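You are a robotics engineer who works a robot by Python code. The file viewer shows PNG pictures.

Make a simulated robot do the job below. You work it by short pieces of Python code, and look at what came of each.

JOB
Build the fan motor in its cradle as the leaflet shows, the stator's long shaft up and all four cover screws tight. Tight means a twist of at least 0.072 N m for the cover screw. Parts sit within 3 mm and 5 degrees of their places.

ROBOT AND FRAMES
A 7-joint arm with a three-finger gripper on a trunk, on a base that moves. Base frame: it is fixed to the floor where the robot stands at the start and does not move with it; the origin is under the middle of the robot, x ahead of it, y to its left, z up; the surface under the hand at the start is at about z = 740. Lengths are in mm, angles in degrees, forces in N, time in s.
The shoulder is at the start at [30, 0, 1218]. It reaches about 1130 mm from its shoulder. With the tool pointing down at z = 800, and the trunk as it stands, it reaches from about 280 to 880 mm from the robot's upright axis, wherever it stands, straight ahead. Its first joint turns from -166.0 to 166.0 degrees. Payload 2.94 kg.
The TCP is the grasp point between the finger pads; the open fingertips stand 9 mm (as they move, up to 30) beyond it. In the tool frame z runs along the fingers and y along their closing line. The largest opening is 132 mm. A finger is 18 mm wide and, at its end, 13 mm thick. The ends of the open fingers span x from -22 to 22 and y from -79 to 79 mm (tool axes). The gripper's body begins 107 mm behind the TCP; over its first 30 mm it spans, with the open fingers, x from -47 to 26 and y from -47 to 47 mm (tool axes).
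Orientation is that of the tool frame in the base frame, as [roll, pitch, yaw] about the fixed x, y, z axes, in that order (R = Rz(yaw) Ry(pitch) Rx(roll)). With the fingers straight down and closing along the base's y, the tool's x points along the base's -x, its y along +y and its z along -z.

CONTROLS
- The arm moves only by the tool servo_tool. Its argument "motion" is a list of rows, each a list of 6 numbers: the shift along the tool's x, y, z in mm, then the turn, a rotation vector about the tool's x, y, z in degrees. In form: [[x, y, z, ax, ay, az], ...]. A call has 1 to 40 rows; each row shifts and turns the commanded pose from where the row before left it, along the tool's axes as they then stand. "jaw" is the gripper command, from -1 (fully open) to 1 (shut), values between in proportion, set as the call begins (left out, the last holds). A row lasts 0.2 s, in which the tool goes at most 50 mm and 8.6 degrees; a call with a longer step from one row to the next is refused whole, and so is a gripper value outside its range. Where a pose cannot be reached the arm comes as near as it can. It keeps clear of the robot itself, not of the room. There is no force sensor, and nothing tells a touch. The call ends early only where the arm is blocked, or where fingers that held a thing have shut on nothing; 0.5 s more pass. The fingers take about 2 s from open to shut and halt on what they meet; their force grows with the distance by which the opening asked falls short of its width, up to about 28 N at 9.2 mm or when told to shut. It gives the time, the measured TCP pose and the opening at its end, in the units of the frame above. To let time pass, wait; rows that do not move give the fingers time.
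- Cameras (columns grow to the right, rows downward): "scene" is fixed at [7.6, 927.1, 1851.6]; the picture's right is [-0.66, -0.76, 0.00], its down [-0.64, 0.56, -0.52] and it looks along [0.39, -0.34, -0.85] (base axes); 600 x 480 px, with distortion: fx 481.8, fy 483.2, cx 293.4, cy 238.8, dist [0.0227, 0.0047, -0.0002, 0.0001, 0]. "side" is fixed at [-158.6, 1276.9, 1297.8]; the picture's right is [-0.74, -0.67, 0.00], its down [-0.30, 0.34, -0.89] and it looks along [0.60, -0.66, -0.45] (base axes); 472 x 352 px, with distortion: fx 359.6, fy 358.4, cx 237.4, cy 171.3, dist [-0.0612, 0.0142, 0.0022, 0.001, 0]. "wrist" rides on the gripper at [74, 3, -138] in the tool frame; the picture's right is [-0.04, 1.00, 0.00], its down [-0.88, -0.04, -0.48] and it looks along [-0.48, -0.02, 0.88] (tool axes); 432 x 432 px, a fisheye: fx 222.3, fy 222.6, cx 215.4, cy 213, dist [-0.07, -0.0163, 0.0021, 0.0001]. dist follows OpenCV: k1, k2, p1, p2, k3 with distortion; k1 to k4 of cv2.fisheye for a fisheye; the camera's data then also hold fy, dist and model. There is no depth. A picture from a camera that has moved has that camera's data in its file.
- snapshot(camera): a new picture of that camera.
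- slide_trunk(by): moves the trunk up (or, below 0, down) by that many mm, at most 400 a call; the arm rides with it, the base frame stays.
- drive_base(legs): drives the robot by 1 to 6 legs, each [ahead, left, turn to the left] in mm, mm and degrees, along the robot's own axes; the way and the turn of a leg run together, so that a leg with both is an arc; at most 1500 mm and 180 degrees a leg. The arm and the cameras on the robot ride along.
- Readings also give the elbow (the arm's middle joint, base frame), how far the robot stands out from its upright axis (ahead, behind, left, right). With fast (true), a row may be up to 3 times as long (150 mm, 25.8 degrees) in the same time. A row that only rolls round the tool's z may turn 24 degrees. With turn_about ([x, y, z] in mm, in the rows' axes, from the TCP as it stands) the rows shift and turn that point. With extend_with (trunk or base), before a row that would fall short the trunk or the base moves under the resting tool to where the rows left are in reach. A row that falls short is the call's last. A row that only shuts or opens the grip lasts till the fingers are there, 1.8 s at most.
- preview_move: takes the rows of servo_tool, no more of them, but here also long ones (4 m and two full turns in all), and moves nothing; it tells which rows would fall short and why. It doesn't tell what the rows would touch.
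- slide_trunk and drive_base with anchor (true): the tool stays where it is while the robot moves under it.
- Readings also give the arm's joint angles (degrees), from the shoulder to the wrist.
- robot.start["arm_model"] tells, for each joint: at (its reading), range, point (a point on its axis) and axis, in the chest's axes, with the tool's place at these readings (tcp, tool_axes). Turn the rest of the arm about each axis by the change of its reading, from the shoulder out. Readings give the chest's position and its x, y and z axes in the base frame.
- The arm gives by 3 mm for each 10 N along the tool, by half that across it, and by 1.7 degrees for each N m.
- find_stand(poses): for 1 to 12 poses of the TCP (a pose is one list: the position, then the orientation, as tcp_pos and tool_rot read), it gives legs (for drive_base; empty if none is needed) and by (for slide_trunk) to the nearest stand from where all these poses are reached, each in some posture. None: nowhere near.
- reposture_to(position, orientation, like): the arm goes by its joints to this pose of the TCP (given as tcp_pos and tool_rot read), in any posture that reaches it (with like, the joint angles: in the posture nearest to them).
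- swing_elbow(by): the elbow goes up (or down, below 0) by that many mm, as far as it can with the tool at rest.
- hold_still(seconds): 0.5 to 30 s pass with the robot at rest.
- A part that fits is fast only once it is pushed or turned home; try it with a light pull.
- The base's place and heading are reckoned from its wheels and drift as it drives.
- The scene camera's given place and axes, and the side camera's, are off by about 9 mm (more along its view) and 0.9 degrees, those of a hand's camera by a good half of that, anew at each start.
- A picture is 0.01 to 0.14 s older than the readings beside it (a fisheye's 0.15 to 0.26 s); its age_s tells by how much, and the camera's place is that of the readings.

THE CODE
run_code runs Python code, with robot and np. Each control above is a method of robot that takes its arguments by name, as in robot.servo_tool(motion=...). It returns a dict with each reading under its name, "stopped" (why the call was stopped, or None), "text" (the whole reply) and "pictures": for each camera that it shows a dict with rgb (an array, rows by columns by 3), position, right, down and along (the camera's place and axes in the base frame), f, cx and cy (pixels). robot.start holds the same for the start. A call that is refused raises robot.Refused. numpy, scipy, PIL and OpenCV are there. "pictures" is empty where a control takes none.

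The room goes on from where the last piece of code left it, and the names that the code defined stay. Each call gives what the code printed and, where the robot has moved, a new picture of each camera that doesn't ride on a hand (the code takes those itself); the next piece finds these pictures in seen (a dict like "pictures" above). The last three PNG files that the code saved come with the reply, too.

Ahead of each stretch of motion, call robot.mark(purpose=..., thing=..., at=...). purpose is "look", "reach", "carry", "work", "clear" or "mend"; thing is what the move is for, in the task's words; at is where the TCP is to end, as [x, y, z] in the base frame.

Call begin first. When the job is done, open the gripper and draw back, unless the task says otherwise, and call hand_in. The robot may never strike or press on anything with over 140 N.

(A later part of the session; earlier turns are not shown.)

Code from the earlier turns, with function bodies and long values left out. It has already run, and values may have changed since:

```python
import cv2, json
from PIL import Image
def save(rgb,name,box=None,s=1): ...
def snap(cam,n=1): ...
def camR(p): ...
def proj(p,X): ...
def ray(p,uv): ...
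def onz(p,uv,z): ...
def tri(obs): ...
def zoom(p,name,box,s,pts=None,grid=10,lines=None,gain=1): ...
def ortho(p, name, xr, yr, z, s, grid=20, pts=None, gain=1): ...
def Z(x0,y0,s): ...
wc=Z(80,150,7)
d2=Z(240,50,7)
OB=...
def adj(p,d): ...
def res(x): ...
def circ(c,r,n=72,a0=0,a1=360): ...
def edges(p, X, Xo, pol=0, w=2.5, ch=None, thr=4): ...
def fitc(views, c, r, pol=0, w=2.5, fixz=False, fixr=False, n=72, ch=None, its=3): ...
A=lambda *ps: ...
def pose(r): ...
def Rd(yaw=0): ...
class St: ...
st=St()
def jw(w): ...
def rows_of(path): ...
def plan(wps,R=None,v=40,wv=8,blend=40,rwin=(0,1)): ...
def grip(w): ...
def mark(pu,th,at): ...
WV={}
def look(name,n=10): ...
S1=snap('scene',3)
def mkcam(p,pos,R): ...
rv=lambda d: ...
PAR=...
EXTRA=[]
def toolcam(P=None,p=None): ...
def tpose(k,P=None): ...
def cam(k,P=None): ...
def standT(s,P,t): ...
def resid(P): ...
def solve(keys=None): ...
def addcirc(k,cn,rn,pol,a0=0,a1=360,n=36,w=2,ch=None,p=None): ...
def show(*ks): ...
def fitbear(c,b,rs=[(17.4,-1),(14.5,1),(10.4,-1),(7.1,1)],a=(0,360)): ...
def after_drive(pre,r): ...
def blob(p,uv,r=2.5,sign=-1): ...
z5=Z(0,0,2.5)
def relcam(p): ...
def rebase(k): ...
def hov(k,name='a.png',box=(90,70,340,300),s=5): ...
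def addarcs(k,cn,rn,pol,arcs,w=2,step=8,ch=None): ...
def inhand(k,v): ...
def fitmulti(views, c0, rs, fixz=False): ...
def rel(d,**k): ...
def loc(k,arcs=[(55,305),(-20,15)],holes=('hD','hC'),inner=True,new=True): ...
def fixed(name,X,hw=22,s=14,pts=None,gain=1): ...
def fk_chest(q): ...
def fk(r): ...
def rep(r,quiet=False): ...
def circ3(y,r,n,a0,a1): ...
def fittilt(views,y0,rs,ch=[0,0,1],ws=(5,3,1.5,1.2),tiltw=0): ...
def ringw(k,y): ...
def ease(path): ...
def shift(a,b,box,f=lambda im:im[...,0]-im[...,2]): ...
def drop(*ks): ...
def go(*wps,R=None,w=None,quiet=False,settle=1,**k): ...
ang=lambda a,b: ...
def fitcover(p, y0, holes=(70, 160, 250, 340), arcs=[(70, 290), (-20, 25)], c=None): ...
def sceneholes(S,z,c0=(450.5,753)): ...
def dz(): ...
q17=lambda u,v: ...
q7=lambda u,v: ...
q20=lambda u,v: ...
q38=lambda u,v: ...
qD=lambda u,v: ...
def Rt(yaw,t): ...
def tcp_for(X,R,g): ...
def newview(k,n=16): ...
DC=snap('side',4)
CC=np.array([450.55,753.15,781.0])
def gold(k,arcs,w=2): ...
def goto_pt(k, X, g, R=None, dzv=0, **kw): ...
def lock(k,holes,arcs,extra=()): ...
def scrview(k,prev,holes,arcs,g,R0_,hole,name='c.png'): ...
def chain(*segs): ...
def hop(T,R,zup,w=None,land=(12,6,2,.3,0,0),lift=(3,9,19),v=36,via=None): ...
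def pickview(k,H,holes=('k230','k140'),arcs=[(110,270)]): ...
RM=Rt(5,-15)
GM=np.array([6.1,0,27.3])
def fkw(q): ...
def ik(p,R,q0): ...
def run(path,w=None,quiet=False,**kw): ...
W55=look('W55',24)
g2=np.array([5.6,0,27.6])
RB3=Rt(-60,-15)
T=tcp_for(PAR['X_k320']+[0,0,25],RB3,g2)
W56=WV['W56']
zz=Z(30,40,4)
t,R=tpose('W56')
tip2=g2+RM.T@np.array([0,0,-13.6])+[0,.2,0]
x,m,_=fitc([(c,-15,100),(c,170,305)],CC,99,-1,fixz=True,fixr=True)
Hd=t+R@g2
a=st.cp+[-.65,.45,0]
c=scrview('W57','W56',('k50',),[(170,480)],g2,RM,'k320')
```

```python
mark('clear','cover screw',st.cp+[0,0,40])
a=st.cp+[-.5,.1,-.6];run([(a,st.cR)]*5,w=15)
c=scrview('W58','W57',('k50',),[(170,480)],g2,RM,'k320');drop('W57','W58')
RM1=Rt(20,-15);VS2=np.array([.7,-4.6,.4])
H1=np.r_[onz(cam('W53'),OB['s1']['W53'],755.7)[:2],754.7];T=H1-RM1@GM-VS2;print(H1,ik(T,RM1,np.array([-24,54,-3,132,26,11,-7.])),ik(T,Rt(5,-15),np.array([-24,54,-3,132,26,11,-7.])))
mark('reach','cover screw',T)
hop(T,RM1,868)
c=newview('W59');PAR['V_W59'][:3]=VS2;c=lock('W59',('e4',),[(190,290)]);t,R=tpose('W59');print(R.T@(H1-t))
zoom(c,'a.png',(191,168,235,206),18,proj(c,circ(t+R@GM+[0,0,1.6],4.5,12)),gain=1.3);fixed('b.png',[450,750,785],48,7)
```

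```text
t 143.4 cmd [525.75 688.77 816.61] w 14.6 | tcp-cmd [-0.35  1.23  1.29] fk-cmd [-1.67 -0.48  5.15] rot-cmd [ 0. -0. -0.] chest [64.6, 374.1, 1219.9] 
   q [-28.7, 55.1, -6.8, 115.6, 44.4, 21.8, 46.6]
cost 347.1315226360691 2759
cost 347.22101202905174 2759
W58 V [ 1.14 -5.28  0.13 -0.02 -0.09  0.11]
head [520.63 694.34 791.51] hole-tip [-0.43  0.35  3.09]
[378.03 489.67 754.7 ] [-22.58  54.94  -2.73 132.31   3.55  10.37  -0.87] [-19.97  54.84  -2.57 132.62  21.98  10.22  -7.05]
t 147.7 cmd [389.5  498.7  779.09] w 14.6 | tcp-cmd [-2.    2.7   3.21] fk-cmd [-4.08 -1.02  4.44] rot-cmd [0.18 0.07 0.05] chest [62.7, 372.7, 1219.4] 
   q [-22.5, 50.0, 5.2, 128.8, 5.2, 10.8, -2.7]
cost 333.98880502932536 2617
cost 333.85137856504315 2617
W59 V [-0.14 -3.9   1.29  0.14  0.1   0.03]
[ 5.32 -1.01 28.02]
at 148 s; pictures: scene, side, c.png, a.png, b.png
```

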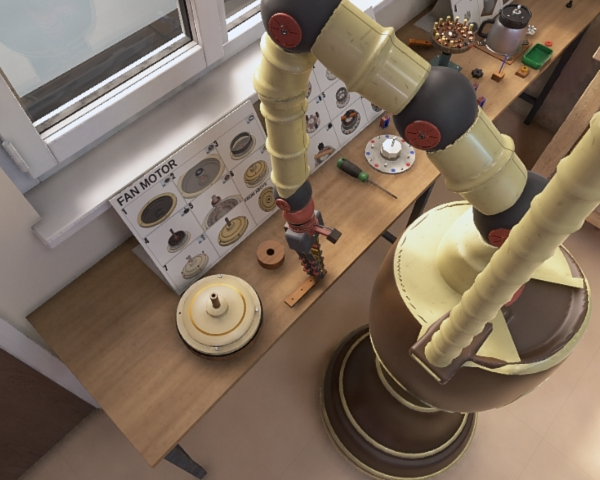

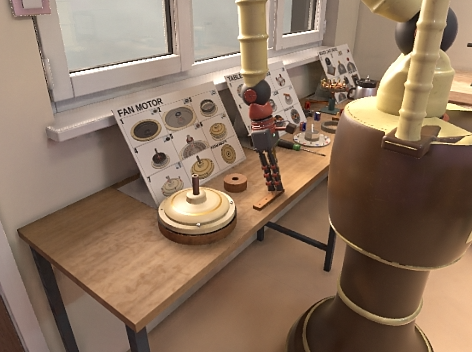

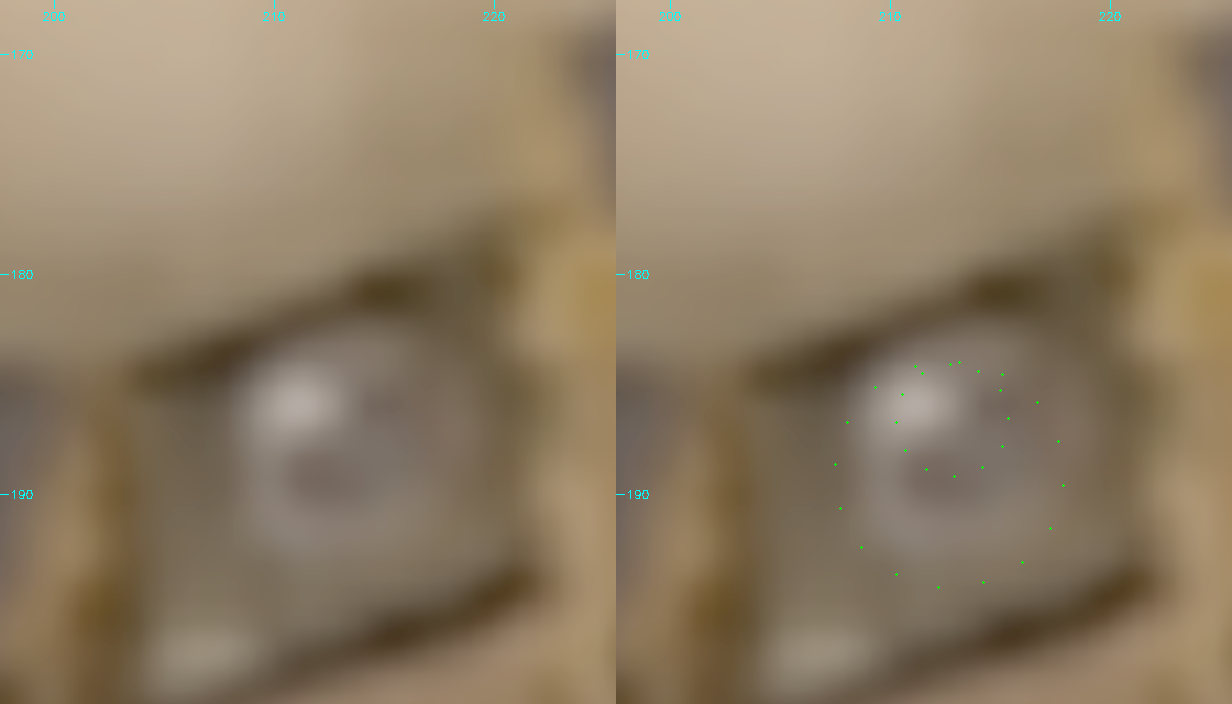

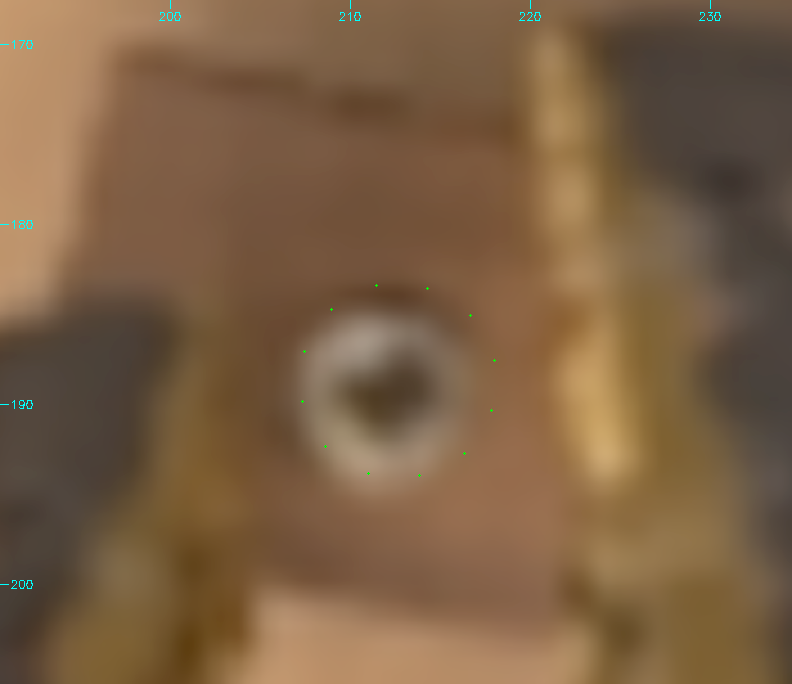

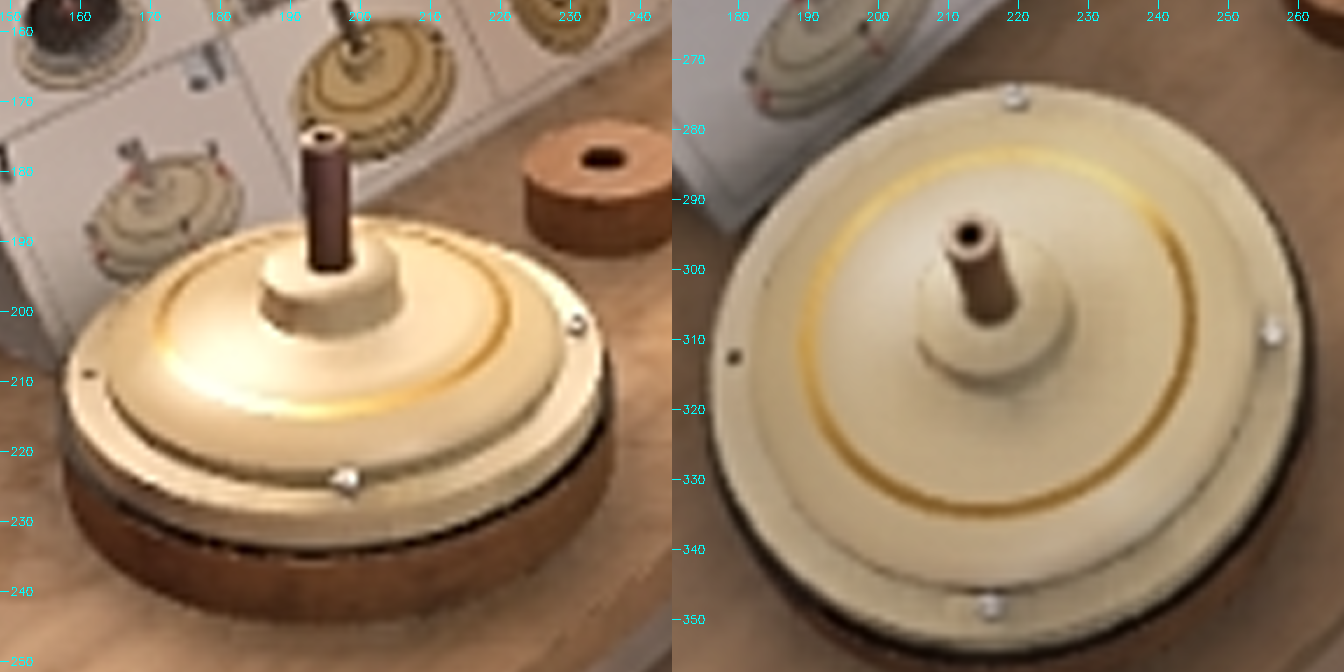

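```python
a=st.cp+st.cR@[-.4,-.55,.6];run([(a,st.cR)]);grip(2);assert 8<st.r['gripper_width']<10
W60=look('W60',24);drop('W59')
g1=np.array([5.9,0,27.4]);RB4=Rt(30,-15);T=tcp_for(PAR['X_k50']+[0,0,25],RB4,g1)-[1,0,0]
mark('carry','cover screw',T-[0,0,14])
hop(T,RB4,922)
c=newview('W61',30)
zoom(c,'b.png',(30,20,360,280),4,proj(c,[PAR['X_'+n] for n in OB]),grid=20)
Image.fromarray(np.hstack([zoom(p,None,(198,174,228,204),20,gain=1.5) for p in (W60,c)])).save('c.png');fixed('a.png',PAR['X_k50']+[0,0,10],16,20)
```

```text
t 148.0 cmd [389.91 498.26 778.41] w 14.6 | tcp-cmd [-2.31  3.14  3.89] fk-cmd [-4.41 -0.5   5.02] rot-cmd [0.18 0.07 0.05] chest [62.8, 372.7, 1219.3] 
   q [-22.5, 50.0, 5.2, 128.8, 5.3, 10.8, -2.9]
t 149.0 cmd [389.91 498.26 778.41] w 8.8 | tcp-cmd [-0.31  2.24  1.59] fk-cmd [-4.19 -1.09  3.93] rot-cmd [-0.02 -0.22  0.03] chest [63.2, 372.9, 1219.3] 
   q [-22.7, 50.1, 5.2, 128.9, 3.4, 10.4, -0.7]
t 154.3 cmd [519.49 833.62 829.94] w 8.8 | tcp-cmd [-1.89  1.88  1.26] fk-cmd [-4.12  0.77  6.25] rot-cmd [-0.25 -0.14  0.08] chest [63.4, 377.3, 1220.4] 
   q [-45.6, 63.2, -4.4, 84.3, 4.8, 51.2, 12.1]
at 154 s; pictures: scene, side, b.png, c.png, a.png
```

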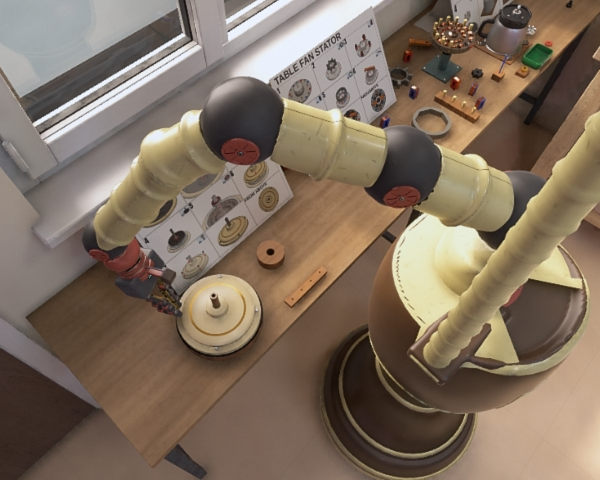

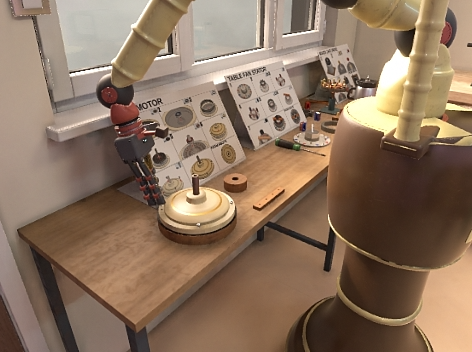

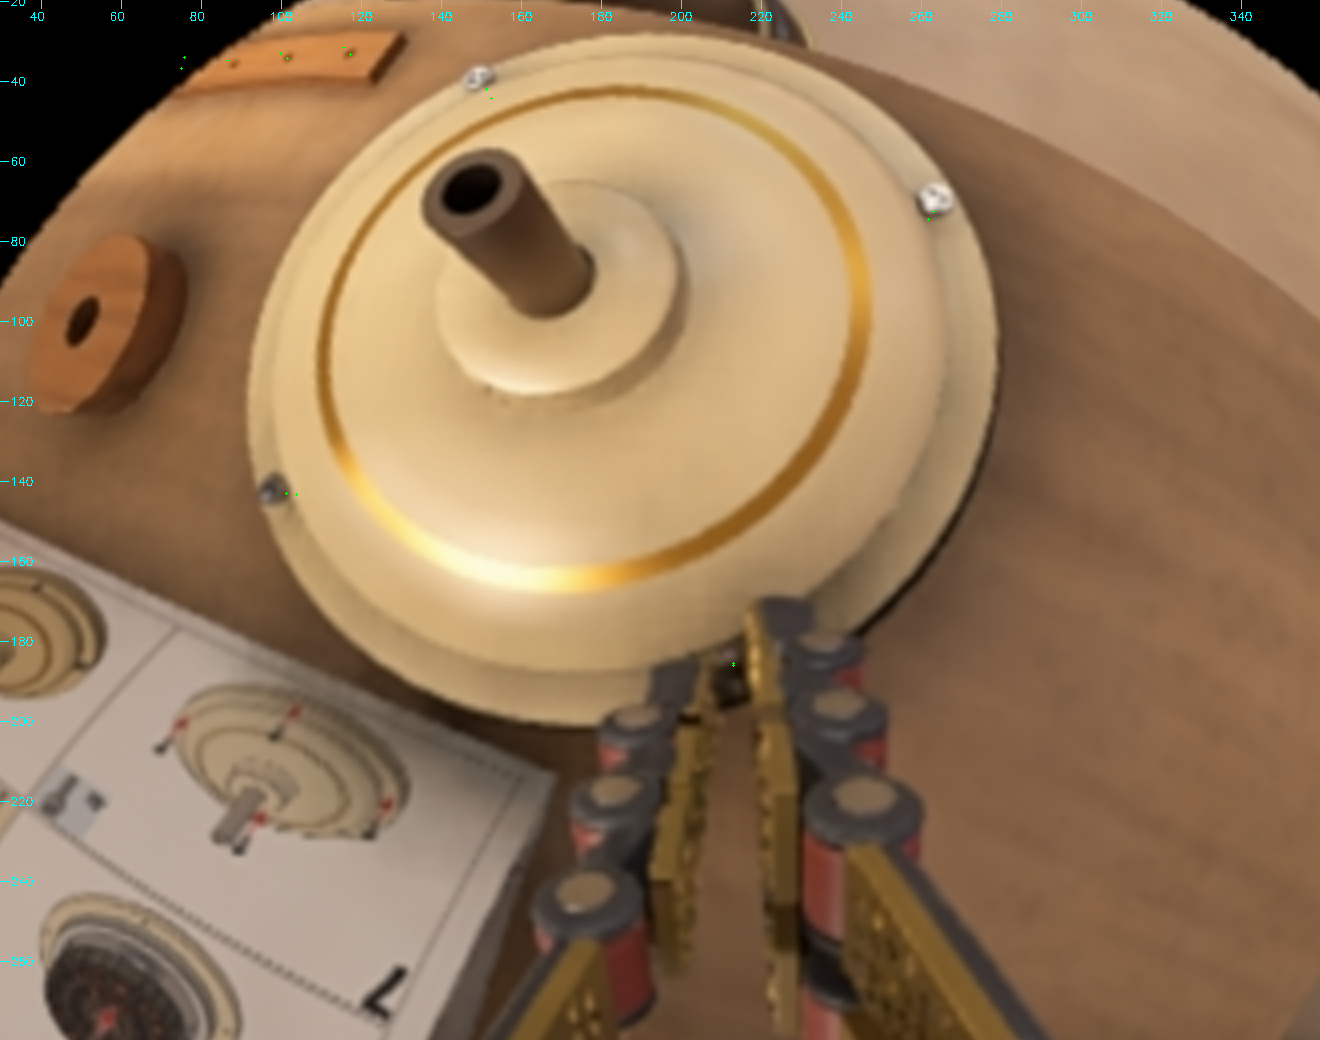

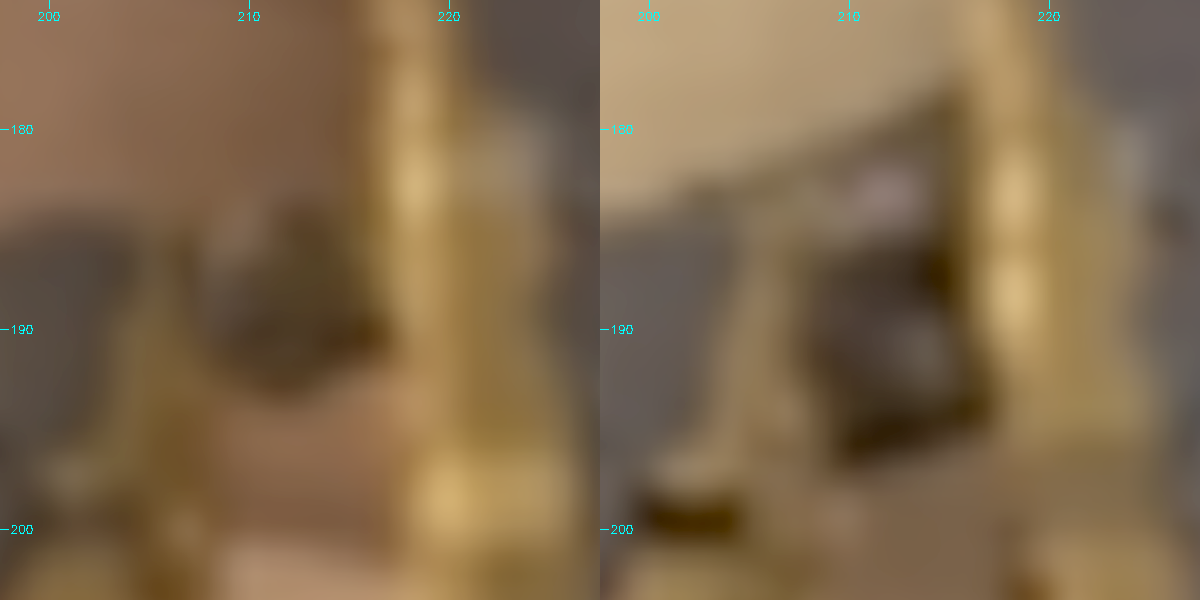

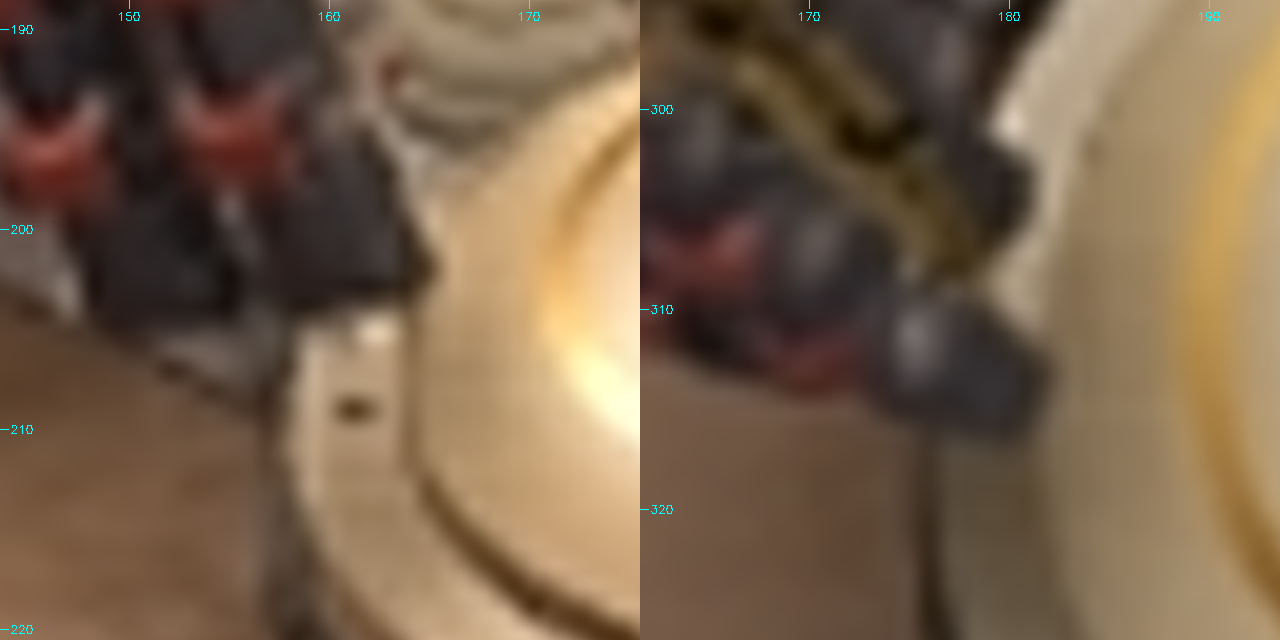

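```python
W61=WV['W61'];W61['rgb']=snap('wrist',80)['rgb'];zz=Z(30,20,4)
OB['e4']['W61']=blob(W61,zz(349,53),2.6);OB['e3']['W61']=blob(W61,zz(287,58),2.6)
PAR['X_ce']=np.array([450.7,753.15,781]);EXTRA.append(lambda P:(P['X_ce']-P['X_fl']-[.05,.02,6.14])/.2)
c=lock('W61',(),[(-100,200)]);addarcs('W61','ce','co',-1,[(-25,30),(80,130),(150,210)]);solve(['V_W61']);c=cam('W61');t,R=tpose('W61');show('V_W61')
Hd=t+R@g1;print(Hd,PAR['X_k50'])
pts=np.vstack([circ(Hd+[0,0,1],4.5,16),circ(PAR['X_k50'],2.25,12)])
Image.fromarray(np.hstack([zoom(c,None,(198,172,228,202),22,q,gain=2) for q in (None,proj(c,pts))])).save('c.png')
Dn=adj(snap('side',10),PAR['D'])
Image.fromarray(np.hstack([zoom(p,None,(152,198,170,214),36,proj(Dn,[Hd,Hd-[0,0,7],Hd-[0,0,13.6],PAR['X_k50']])) for p in (Dn,DC)])).save('a.png')
print(tri([(Dn,np.array([162.2,205.3])),(c,np.array([211.7,183]))]))
```

```text
cost 341.94185770915044 2663
cost 340.2847808942387 2662
W61 V [-0.1  -2.91 -0.2  -0.3  -0.13  0.09]
cost 341.6280405219219 2681
V_W61 [-0.14 -2.92 -0.46 -0.35 -0.1   0.09] +- [0.21 0.16 0.33 0.13 0.13 0.09]
[508.32 824.13 804.56] [509.01 822.82 781.  ]
(array([505.81, 821.27, 792.67]), [array([-0.08,  0.  ]), array([-0.1 , -0.21])])
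at 154 s; pictures: c.png, a.png
```

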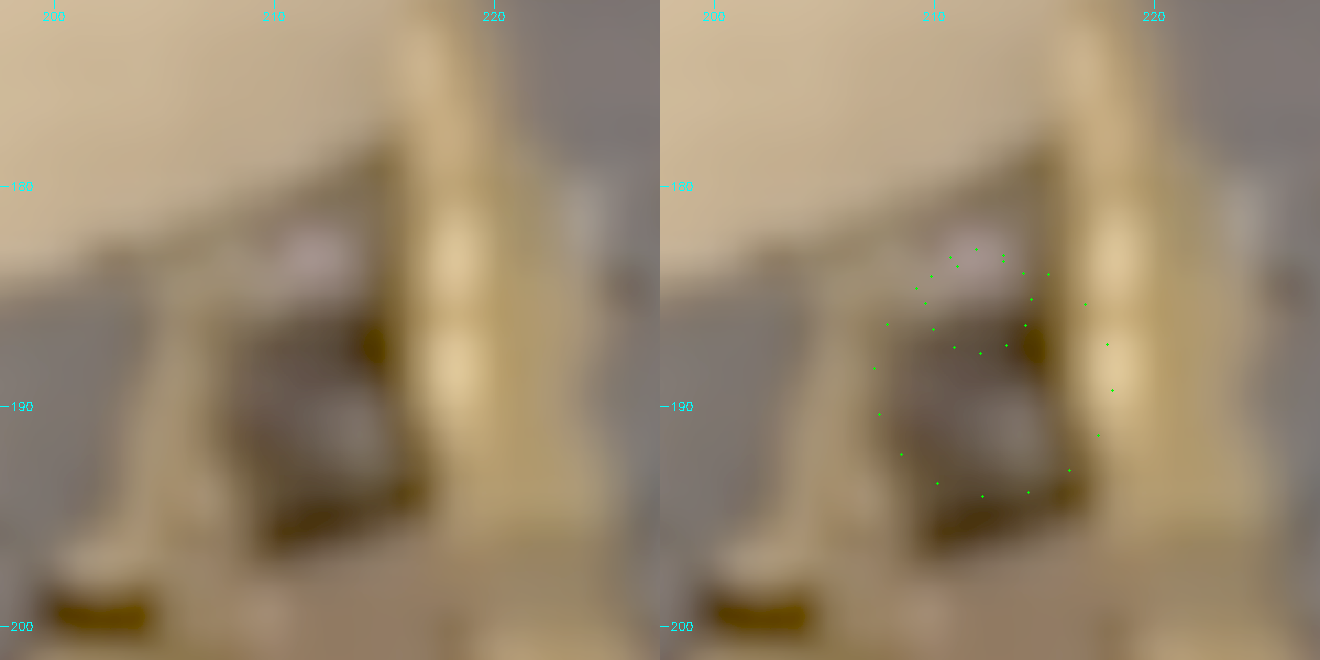

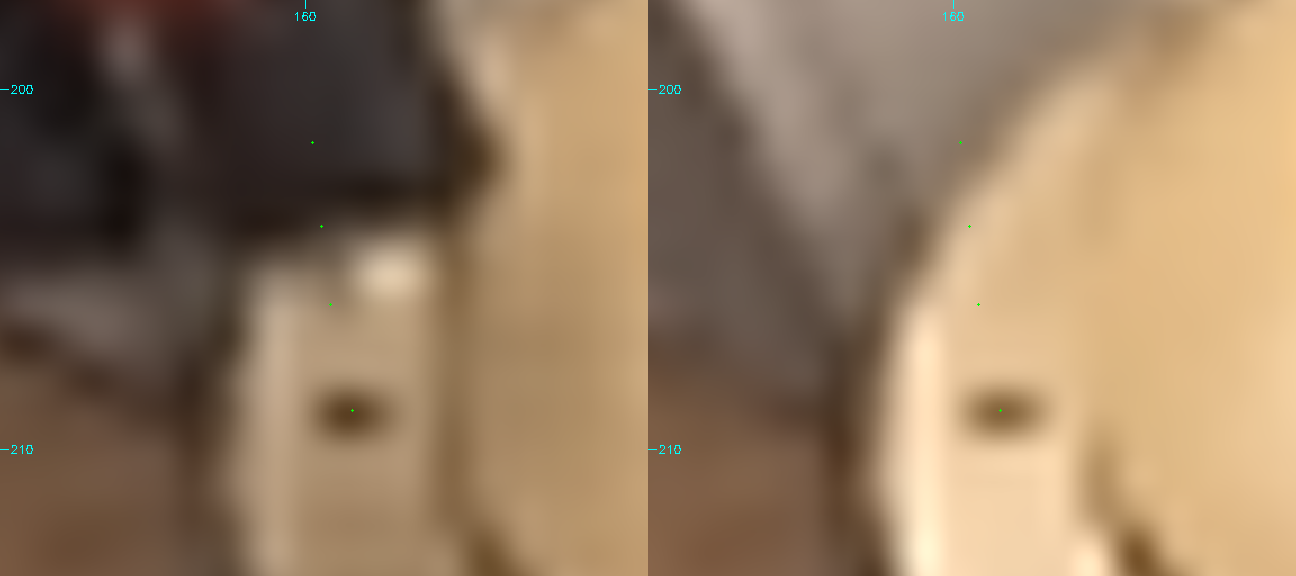

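```python
g1=np.array([6.2,-.2,27.4]);tip1=g1+RM.T@np.array([0,0,-13.6])+[0,.2,0];d=PAR['X_k50']-(t+R@tip1);print(d)
a=st.cp+[d[0],d[1]+.4,d[2]]
run([(a+[0,0,z],st.cR) for z in (7,3,1.3,1,1,1)])
def lock2(k,prev):
    newview(k,40);PAR['V_'+k]=PAR['V_'+prev].copy();lock(k,('e4',),[(-100,200)]);addarcs(k,'ce','co',-1,[(-25,30),(80,130),(150,210)]);solve(['V_'+k]);c=cam(k);t,R=tpose(k);show('V_'+k)
    Hd=t+R@g1;print('hole-tip',PAR['X_k50']-(t+R@tip1))
    pts=np.vstack([circ(Hd+[0,0,1],4.5,16),circ(PAR['X_k50'],2.25,12)])
    Image.fromarray(np.hstack([zoom(c,None,(198,172,228,202),22,q,gain=2) for q in (None,proj(c,pts))])).save('c.png');return PAR['X_k50']-(t+R@tip1)
d=lock2('W62','W61');fixed('a.png',PAR['X_k50']+[0,0,10],12,26)
```

```text
[  0.92  -1.08 -10.04]
t 155.6 cmd [520.41 832.93 820.9 ] w 8.8 | tcp-cmd [-0.71  1.77  2.1 ] fk-cmd [-3.87 -0.69  5.57] rot-cmd [-0.25 -0.14  0.08] chest [63.4, 377.3, 1220.4] 
   q [-45.4, 64.0, -4.1, 83.8, 4.8, 50.7, 11.9]
cost 356.3653211143019 2761
cost 351.48031044007996 2760
W62 V [ 0.38 -3.31 -0.52 -0.26 -0.14  0.1 ]
cost 352.66316058845746 2779
V_W62 [ 0.35 -3.33 -0.77 -0.33 -0.11  0.1 ] +- [0.21 0.17 0.32 0.13 0.13 0.11]
hole-tip [-0.5   0.   -0.68]
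at 156 s; pictures: scene, side, c.png, a.png
```

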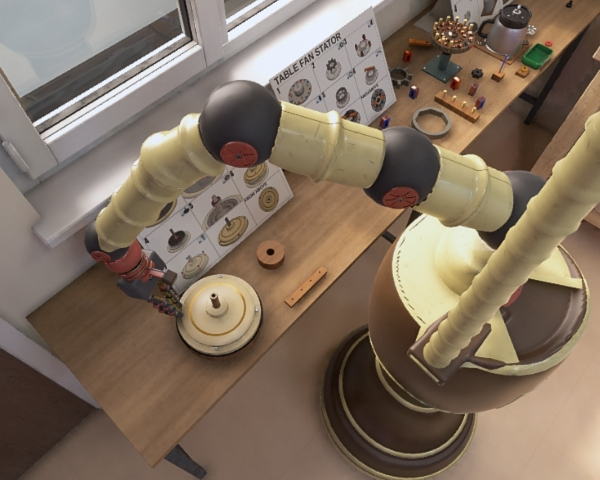

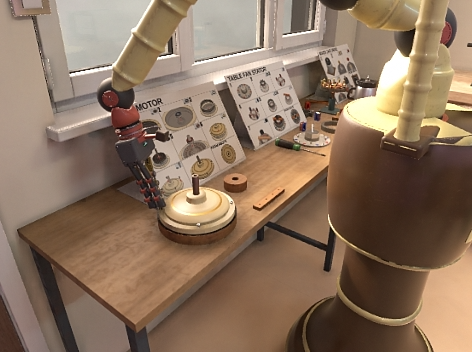

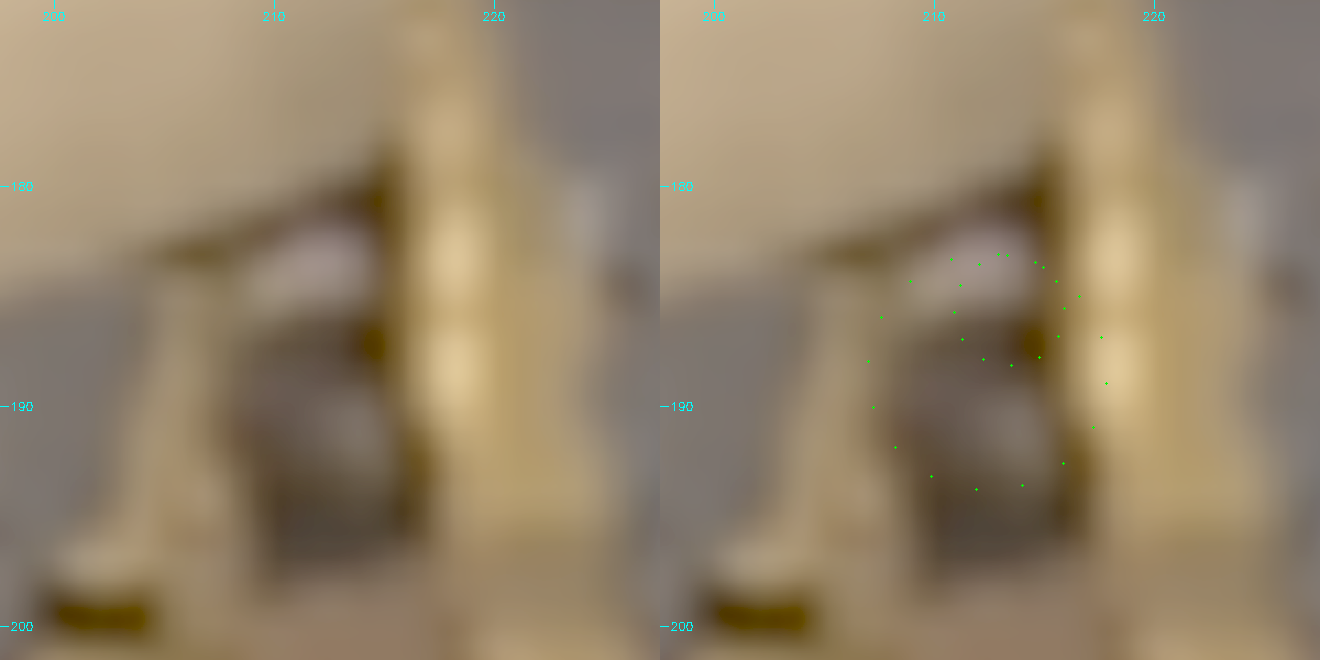

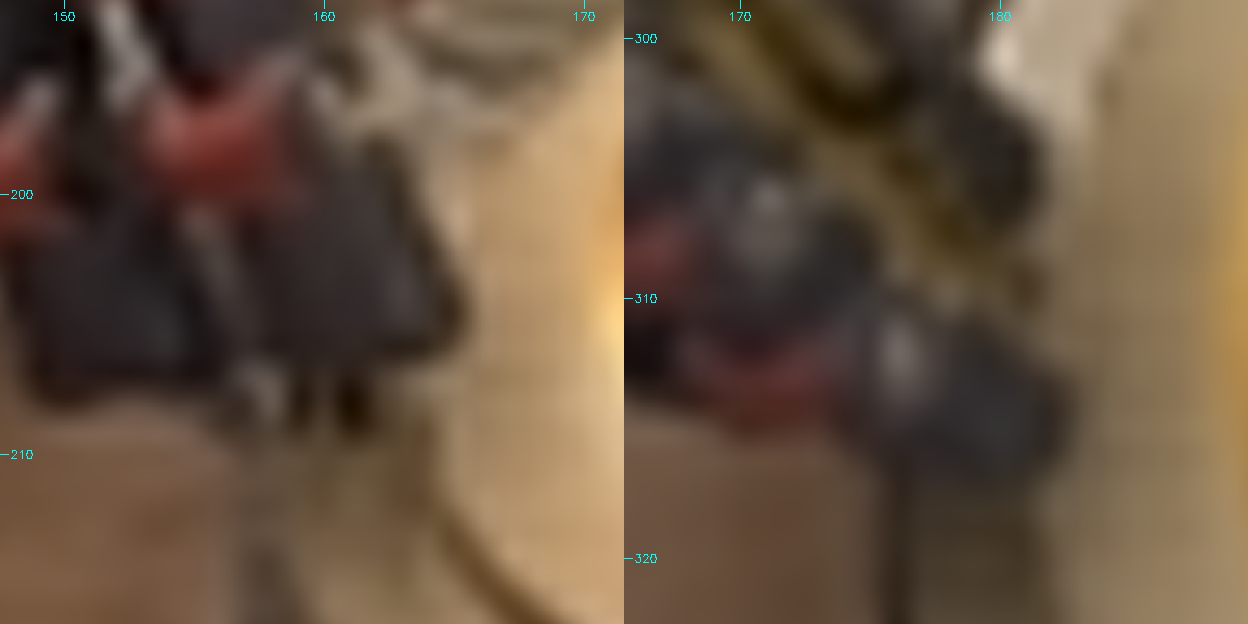

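```python
a=st.cp+[-.15,.25,0];run([(a+[0,0,z],st.cR) for z in (-1,-2.2,-3.1,-3.1,-3.1)])
d=lock2('W63','W62');fixed('a.png',PAR['X_k50']+[0,0,10],12,26)
```

```text
t 156.7 cmd [520.26 833.18 817.8 ] w 8.8 | tcp-cmd [-1.06  2.72  1.9 ] fk-cmd [-4.8  -0.    5.17] rot-cmd [-0.25 -0.14  0.08] chest [63.4, 377.3, 1220.4] 
   q [-45.5, 64.3, -4.0, 83.6, 4.9, 50.5, 12.0]
cost 366.4625989514256 2860
cost 362.1020589032135 2859
W63 V [-0.47 -3.1  -0.47 -0.26 -0.15  0.07]
cost 363.35804124363426 2878
V_W63 [-0.5  -3.12 -0.7  -0.31 -0.11  0.07] +- [0.2  0.17 0.31 0.13 0.13 0.11]
hole-tip [ 0.5  -0.48  2.35]
at 157 s; pictures: scene, side, c.png, a.png
```

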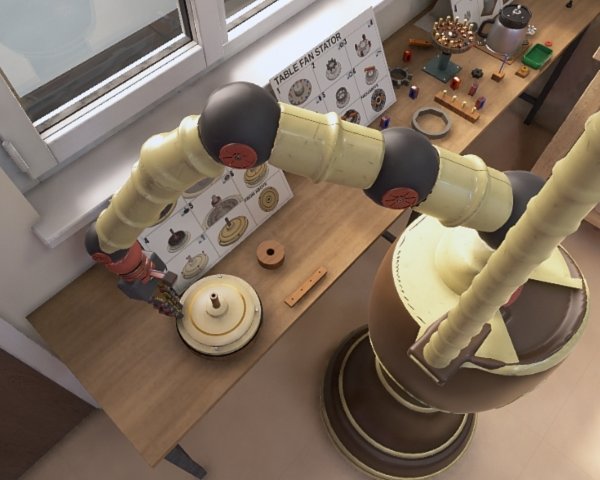

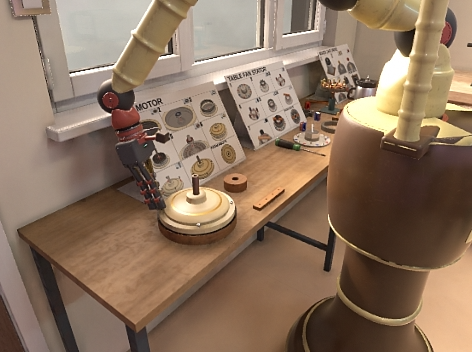

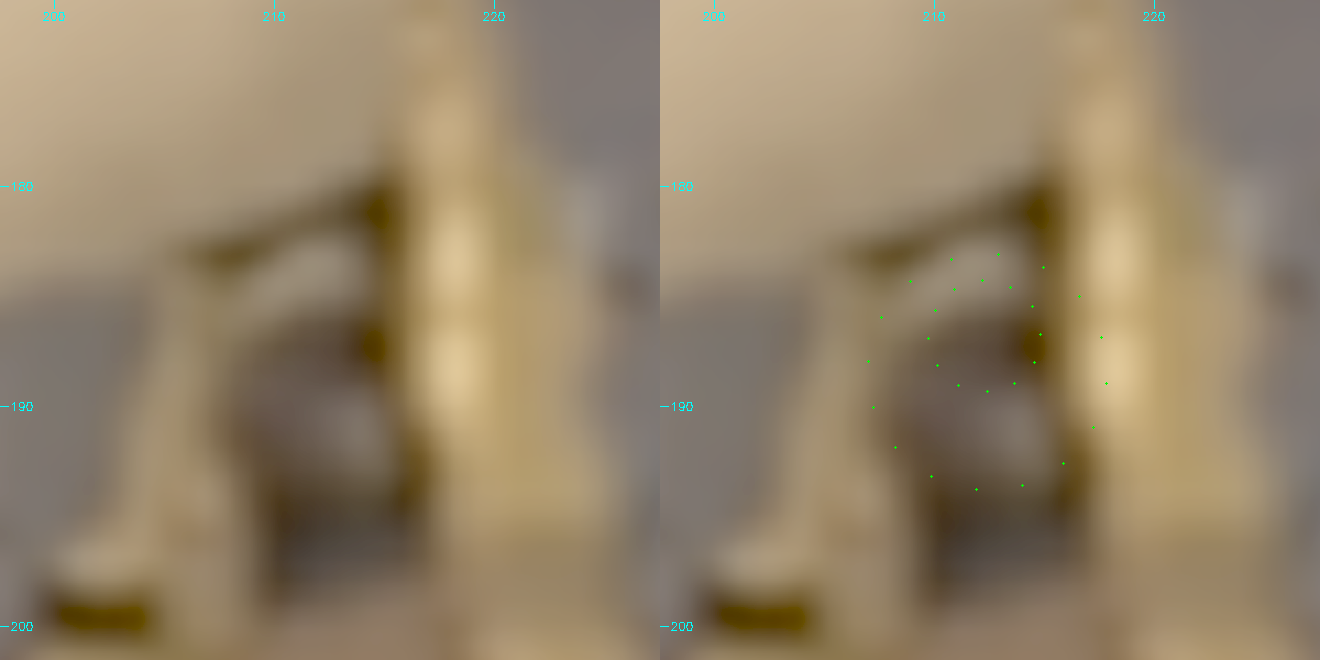

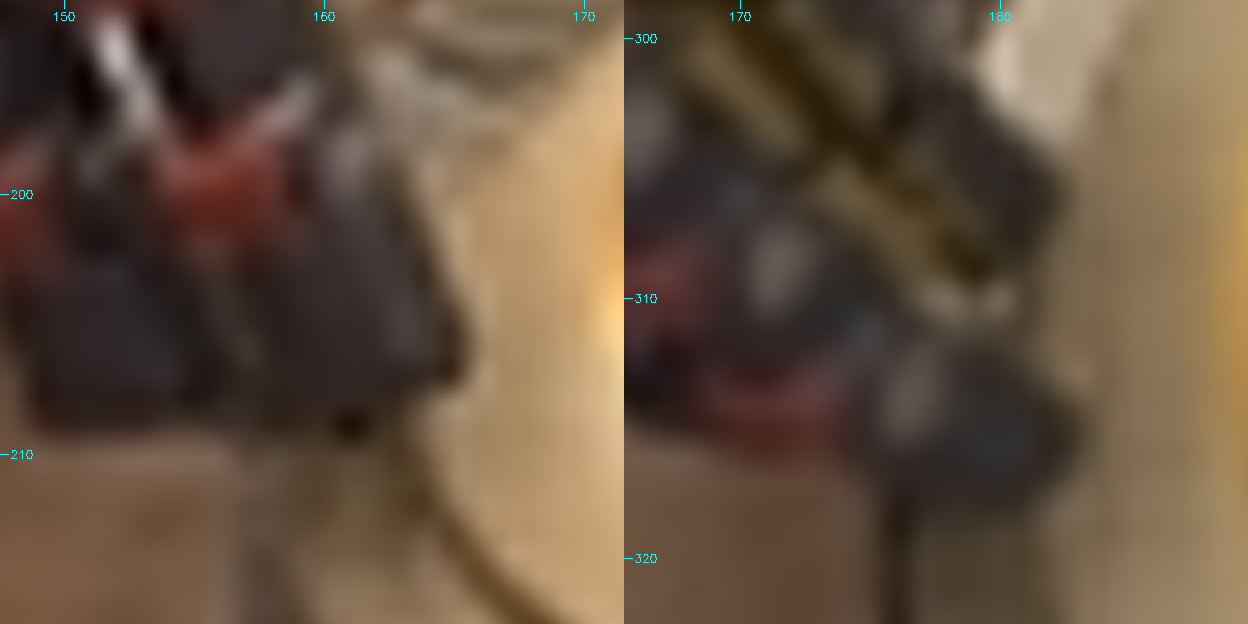

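```python
mark('clear','cover screw',st.cp+[0,0,40])
a=st.cp+[.3,-.2,-.6];run([(a,st.cR)]*5,w=15)
d=lock2('W64','W63');drop('W62','W63','W64')
c5,c12,c14,c0=cam('W5'),cam('W12'),cam('W14'),cam('W0');Sx=cam('S');Sx['rgb']=S1['rgb']
zc=Z(325,115,10)
J,e=tri([(Sx,zc(420,650)),(c0,wc(530,500)),(cam('W3'),Z(130,130,6)(1249,832)),(c14,Z(0,60,3.3)(451,452)),(cam('D'),d2(420,688))]);print('junction',J,e)
Bt,e=tri([(Sx,zc(130,462)),(c0,wc(627,757)),(c5,z5(325,678)),(cam('D'),d2(250,640))]);print('butt',Bt,e)
Tp=PAR['X_tip'];print('tip',Tp,np.linalg.norm(J-Tp),np.linalg.norm(Bt-Tp))
u_=(Bt-Tp)/np.linalg.norm(Bt-Tp);print(u_,(J-Tp)/np.linalg.norm(J-Tp))
ims=[]
for c in (c0,c5,c14,cam('W3'),Sx):
    m=Tp+u_*130;n_=np.cross(u_,m-c['position']);n_/=np.linalg.norm(n_)
    s,h=np.meshgrid(np.arange(-10,235,1/6),np.arange(-22,22,1/6));uv=proj(c,Tp+s[...,None]*u_+h[...,None]*n_).astype(np.float32)
    im=cv2.remap(c['rgb'],uv[...,0],uv[...,1],cv2.INTER_CUBIC)
    for x in range(0,231,10):
        cv2.putText(im,str(x),((x+10)*6-10,10),0,.36,(0,255,255),1)
        for y in(-15,0,15): cv2.circle(im,((x+10)*6,(y+22)*6),1,(0,255,255),-1)
    ims.append(im)
Image.fromarray(np.vstack(ims)).save('a.png')
```

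```text
t 158.3 cmd [520.56 832.98 817.2 ] w 14.2 | tcp-cmd [-1.46  2.52  2.2 ] fk-cmd [-4.7   0.54  6.34] rot-cmd [-0.22 -0.01  0.05] chest [63.4, 377.2, 1220.4] 
   q [-45.5, 64.3, -4.0, 83.5, 4.9, 50.6, 11.9]
cost 377.93898251148676 2958
cost 372.3383746622808 2956
W64 V [-0.88 -3.2  -0.24 -0.27 -0.01  0.07]
cost 373.5900135734724 2975
V_W64 [-0.89 -3.22 -0.42 -0.33  0.02  0.07] +- [0.21 0.17 0.33 0.15 0.13 0.12]
hole-tip [ 0.68 -0.16  2.64]
junction [503.34 182.44 749.59] [array([ 0.02, -1.08]), array([0.28, 0.16]), array([ 0.22, -1.68]), array([-0.07, -2.  ]), array([-0.36, -0.11])]
butt [604.13 200.97 756.12] [array([-0.06, -0.81]), array([ 0.46, -1.  ]), array([-0.25, -0.57]), array([-0.29, -0.3 ])]
tip [402.16 164.6  742.52] 102.9803095530007 205.66054769069314
[0.98 0.18 0.07] [0.98 0.17 0.07]
at 158 s; pictures: scene, side, c.png, a.png
```

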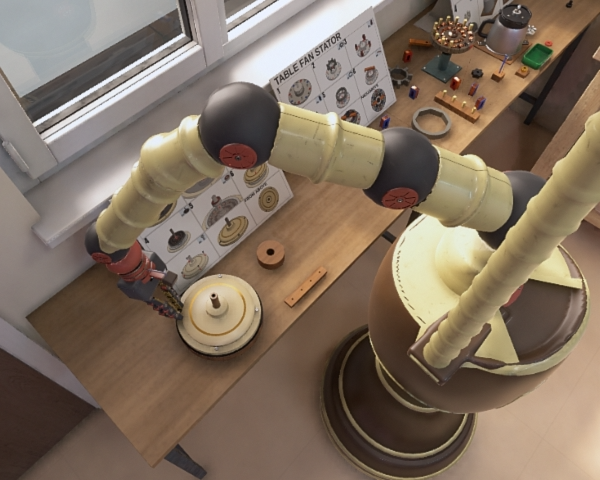

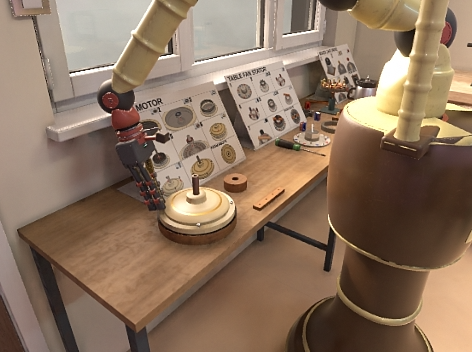

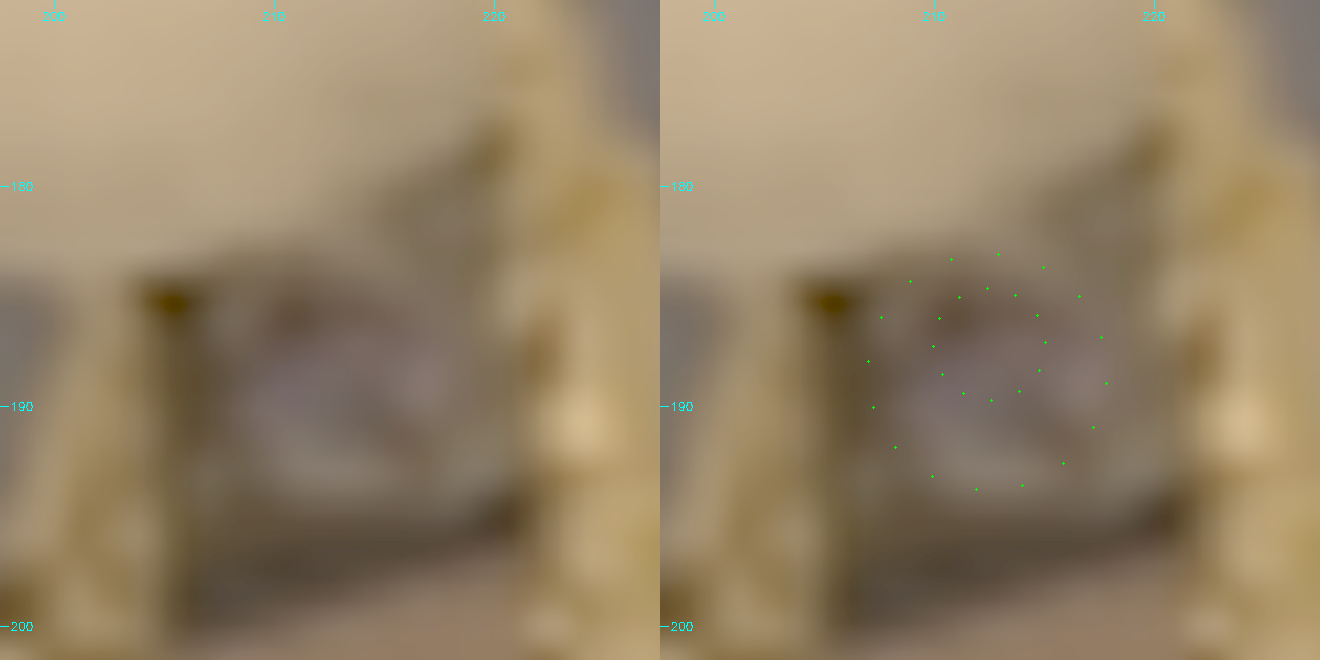

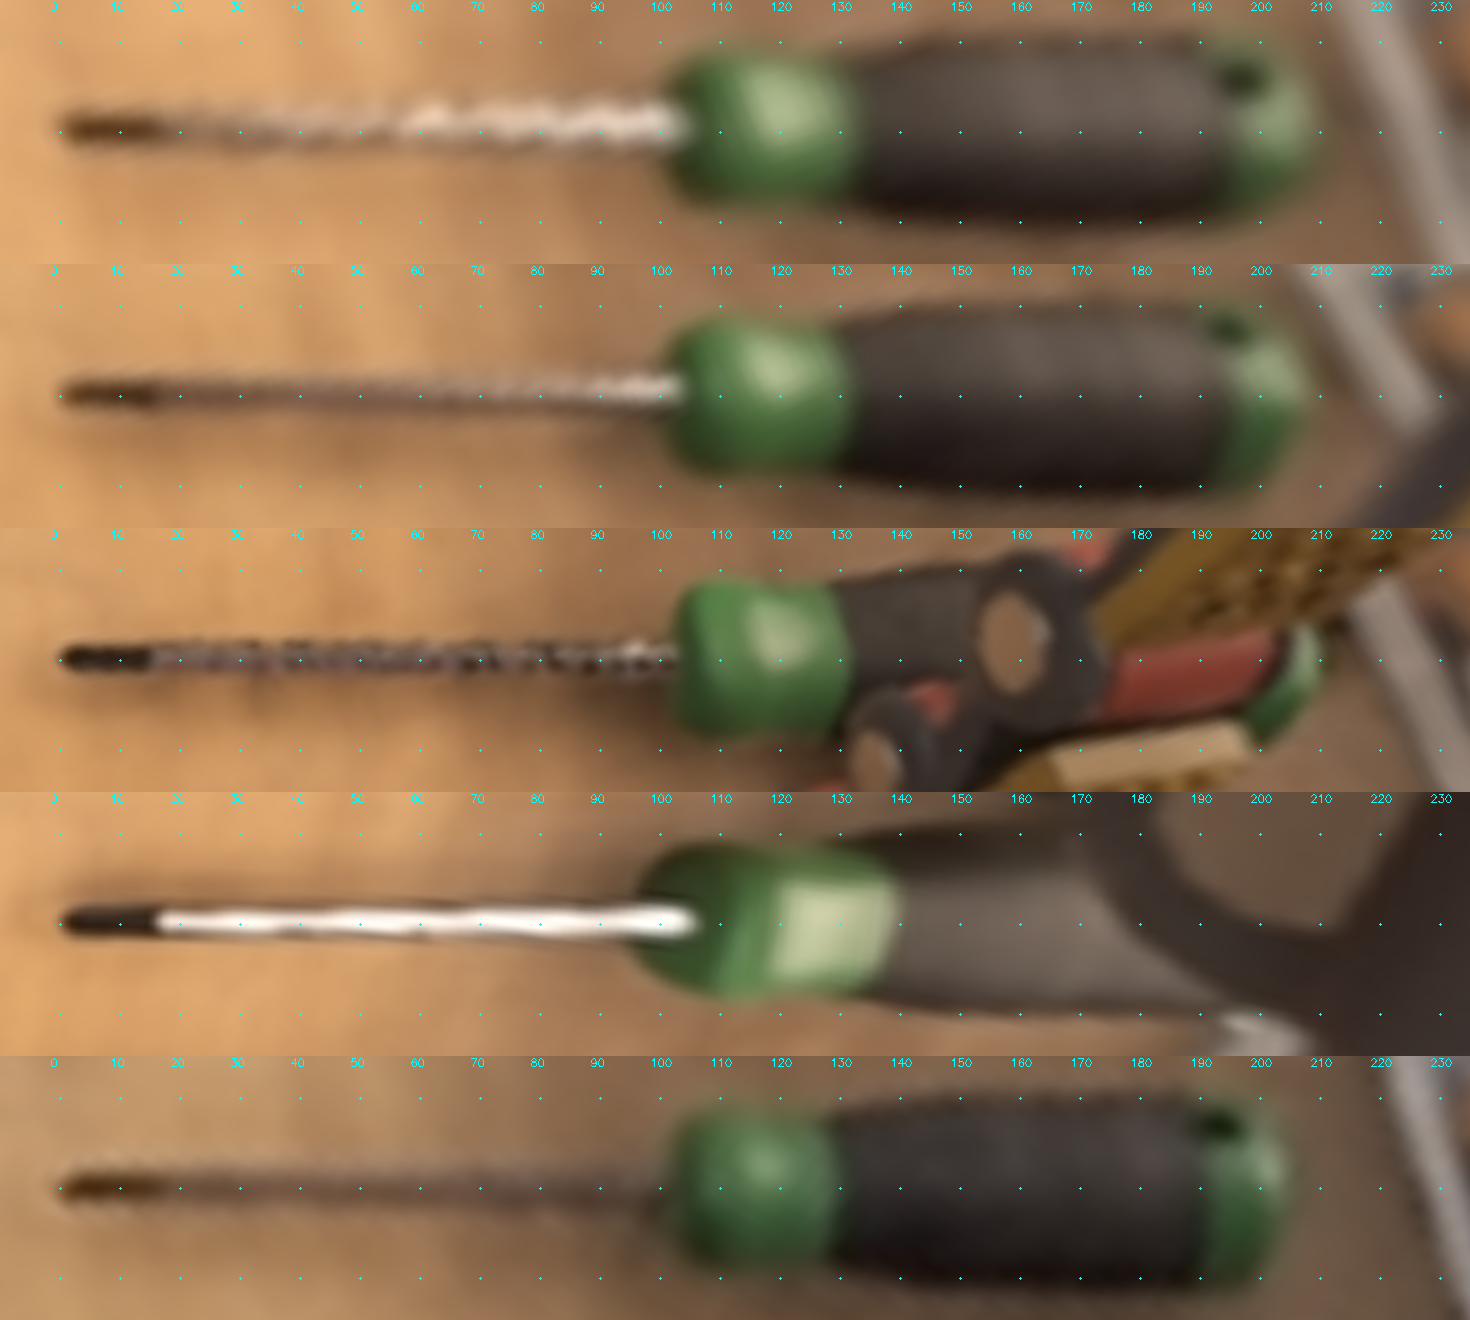

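```python
import inspect
S=adj(snap('scene',8),PAR['S']);D=adj(snap('side',8),PAR['D'])
zoom(S,'a.png',(0,0,600,480),2,grid=50);zoom(D,'b.png',(0,0,472,352),2.5,grid=50)
fixed('c.png',np.array([503,182,750.]),hw=45,s=8)
print(list(WV.keys()))
print(robot.start['arm_model'])
```

```text
['W0', 'W1', 'W2', 'W2b', 'W3', 'W4', 'W5', 'W6', 'W7', 'W8', 'W9', 'W10', 'W11', 'W12', 'W13', 'W14', 'W15', 'W16', 'W17', 'W18', 'W19', 'W20', 'W21', 'W22', 'W23', 'W24', 'W25', 'W26', 'W27', 'W28', 'W29', 'W30', 'W31', 'W32', 'W33', 'W34', 'W35', 'W36', 'W37', 'W38', 'W39', 'W40', 'W41', 'W42', 'W43', 'W44', 'W45', 'W46', 'W47', 'W48', 'W49', 'W50', 'W51', 'W52', 'W53', 'W54', 'W55', 'W56', 'W57', 'W58', 'W59', 'W60', 'W61', 'W62', 'W63', 'W64']
{'at': [-47.43, 1.33, 31.11, 111.35, 0.04, 36.05, 47.4], 'range': [[-164.0, 164.0], [-84.0, 118.0], [-26.0, 95.0], [2.0, 147.0], [-164.0, 164.0], [-115.0, 115.0], [-172.0, 172.0]], 'point': [[27.3, -3.3, -176.9], [26.8, -3.9, 1.1], [29.7, -0.8, 224.7], [134.2, 112.8, 391.8], [209.9, 195.3, 310.2], [322.6, 318.1, 84.4], [322.9, 318.5, 14.4]], 'axis': [[0.0026, 0.0032, -1.0], [-0.7365, 0.6765, 0.0003], [-0.7365, 0.6765, 0.0003], [-0.7365, 0.6765, 0.0003], [0.4017, 0.4377, -0.8044], [-0.7361, 0.6769, 0.0007], [0.0042, 0.0055, -1.0]], 'slides': [False, False, False, False, False, False, False], 'tcp': [323.8, 319.6, -183.6], 'tool_axes': [[-1.0, -0.0001, -0.0042], [-0.0001, 1.0, 0.0055], [0.0042, 0.0055, -1.0]]}
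at 158 s; pictures: a.png, b.png, c.png
```

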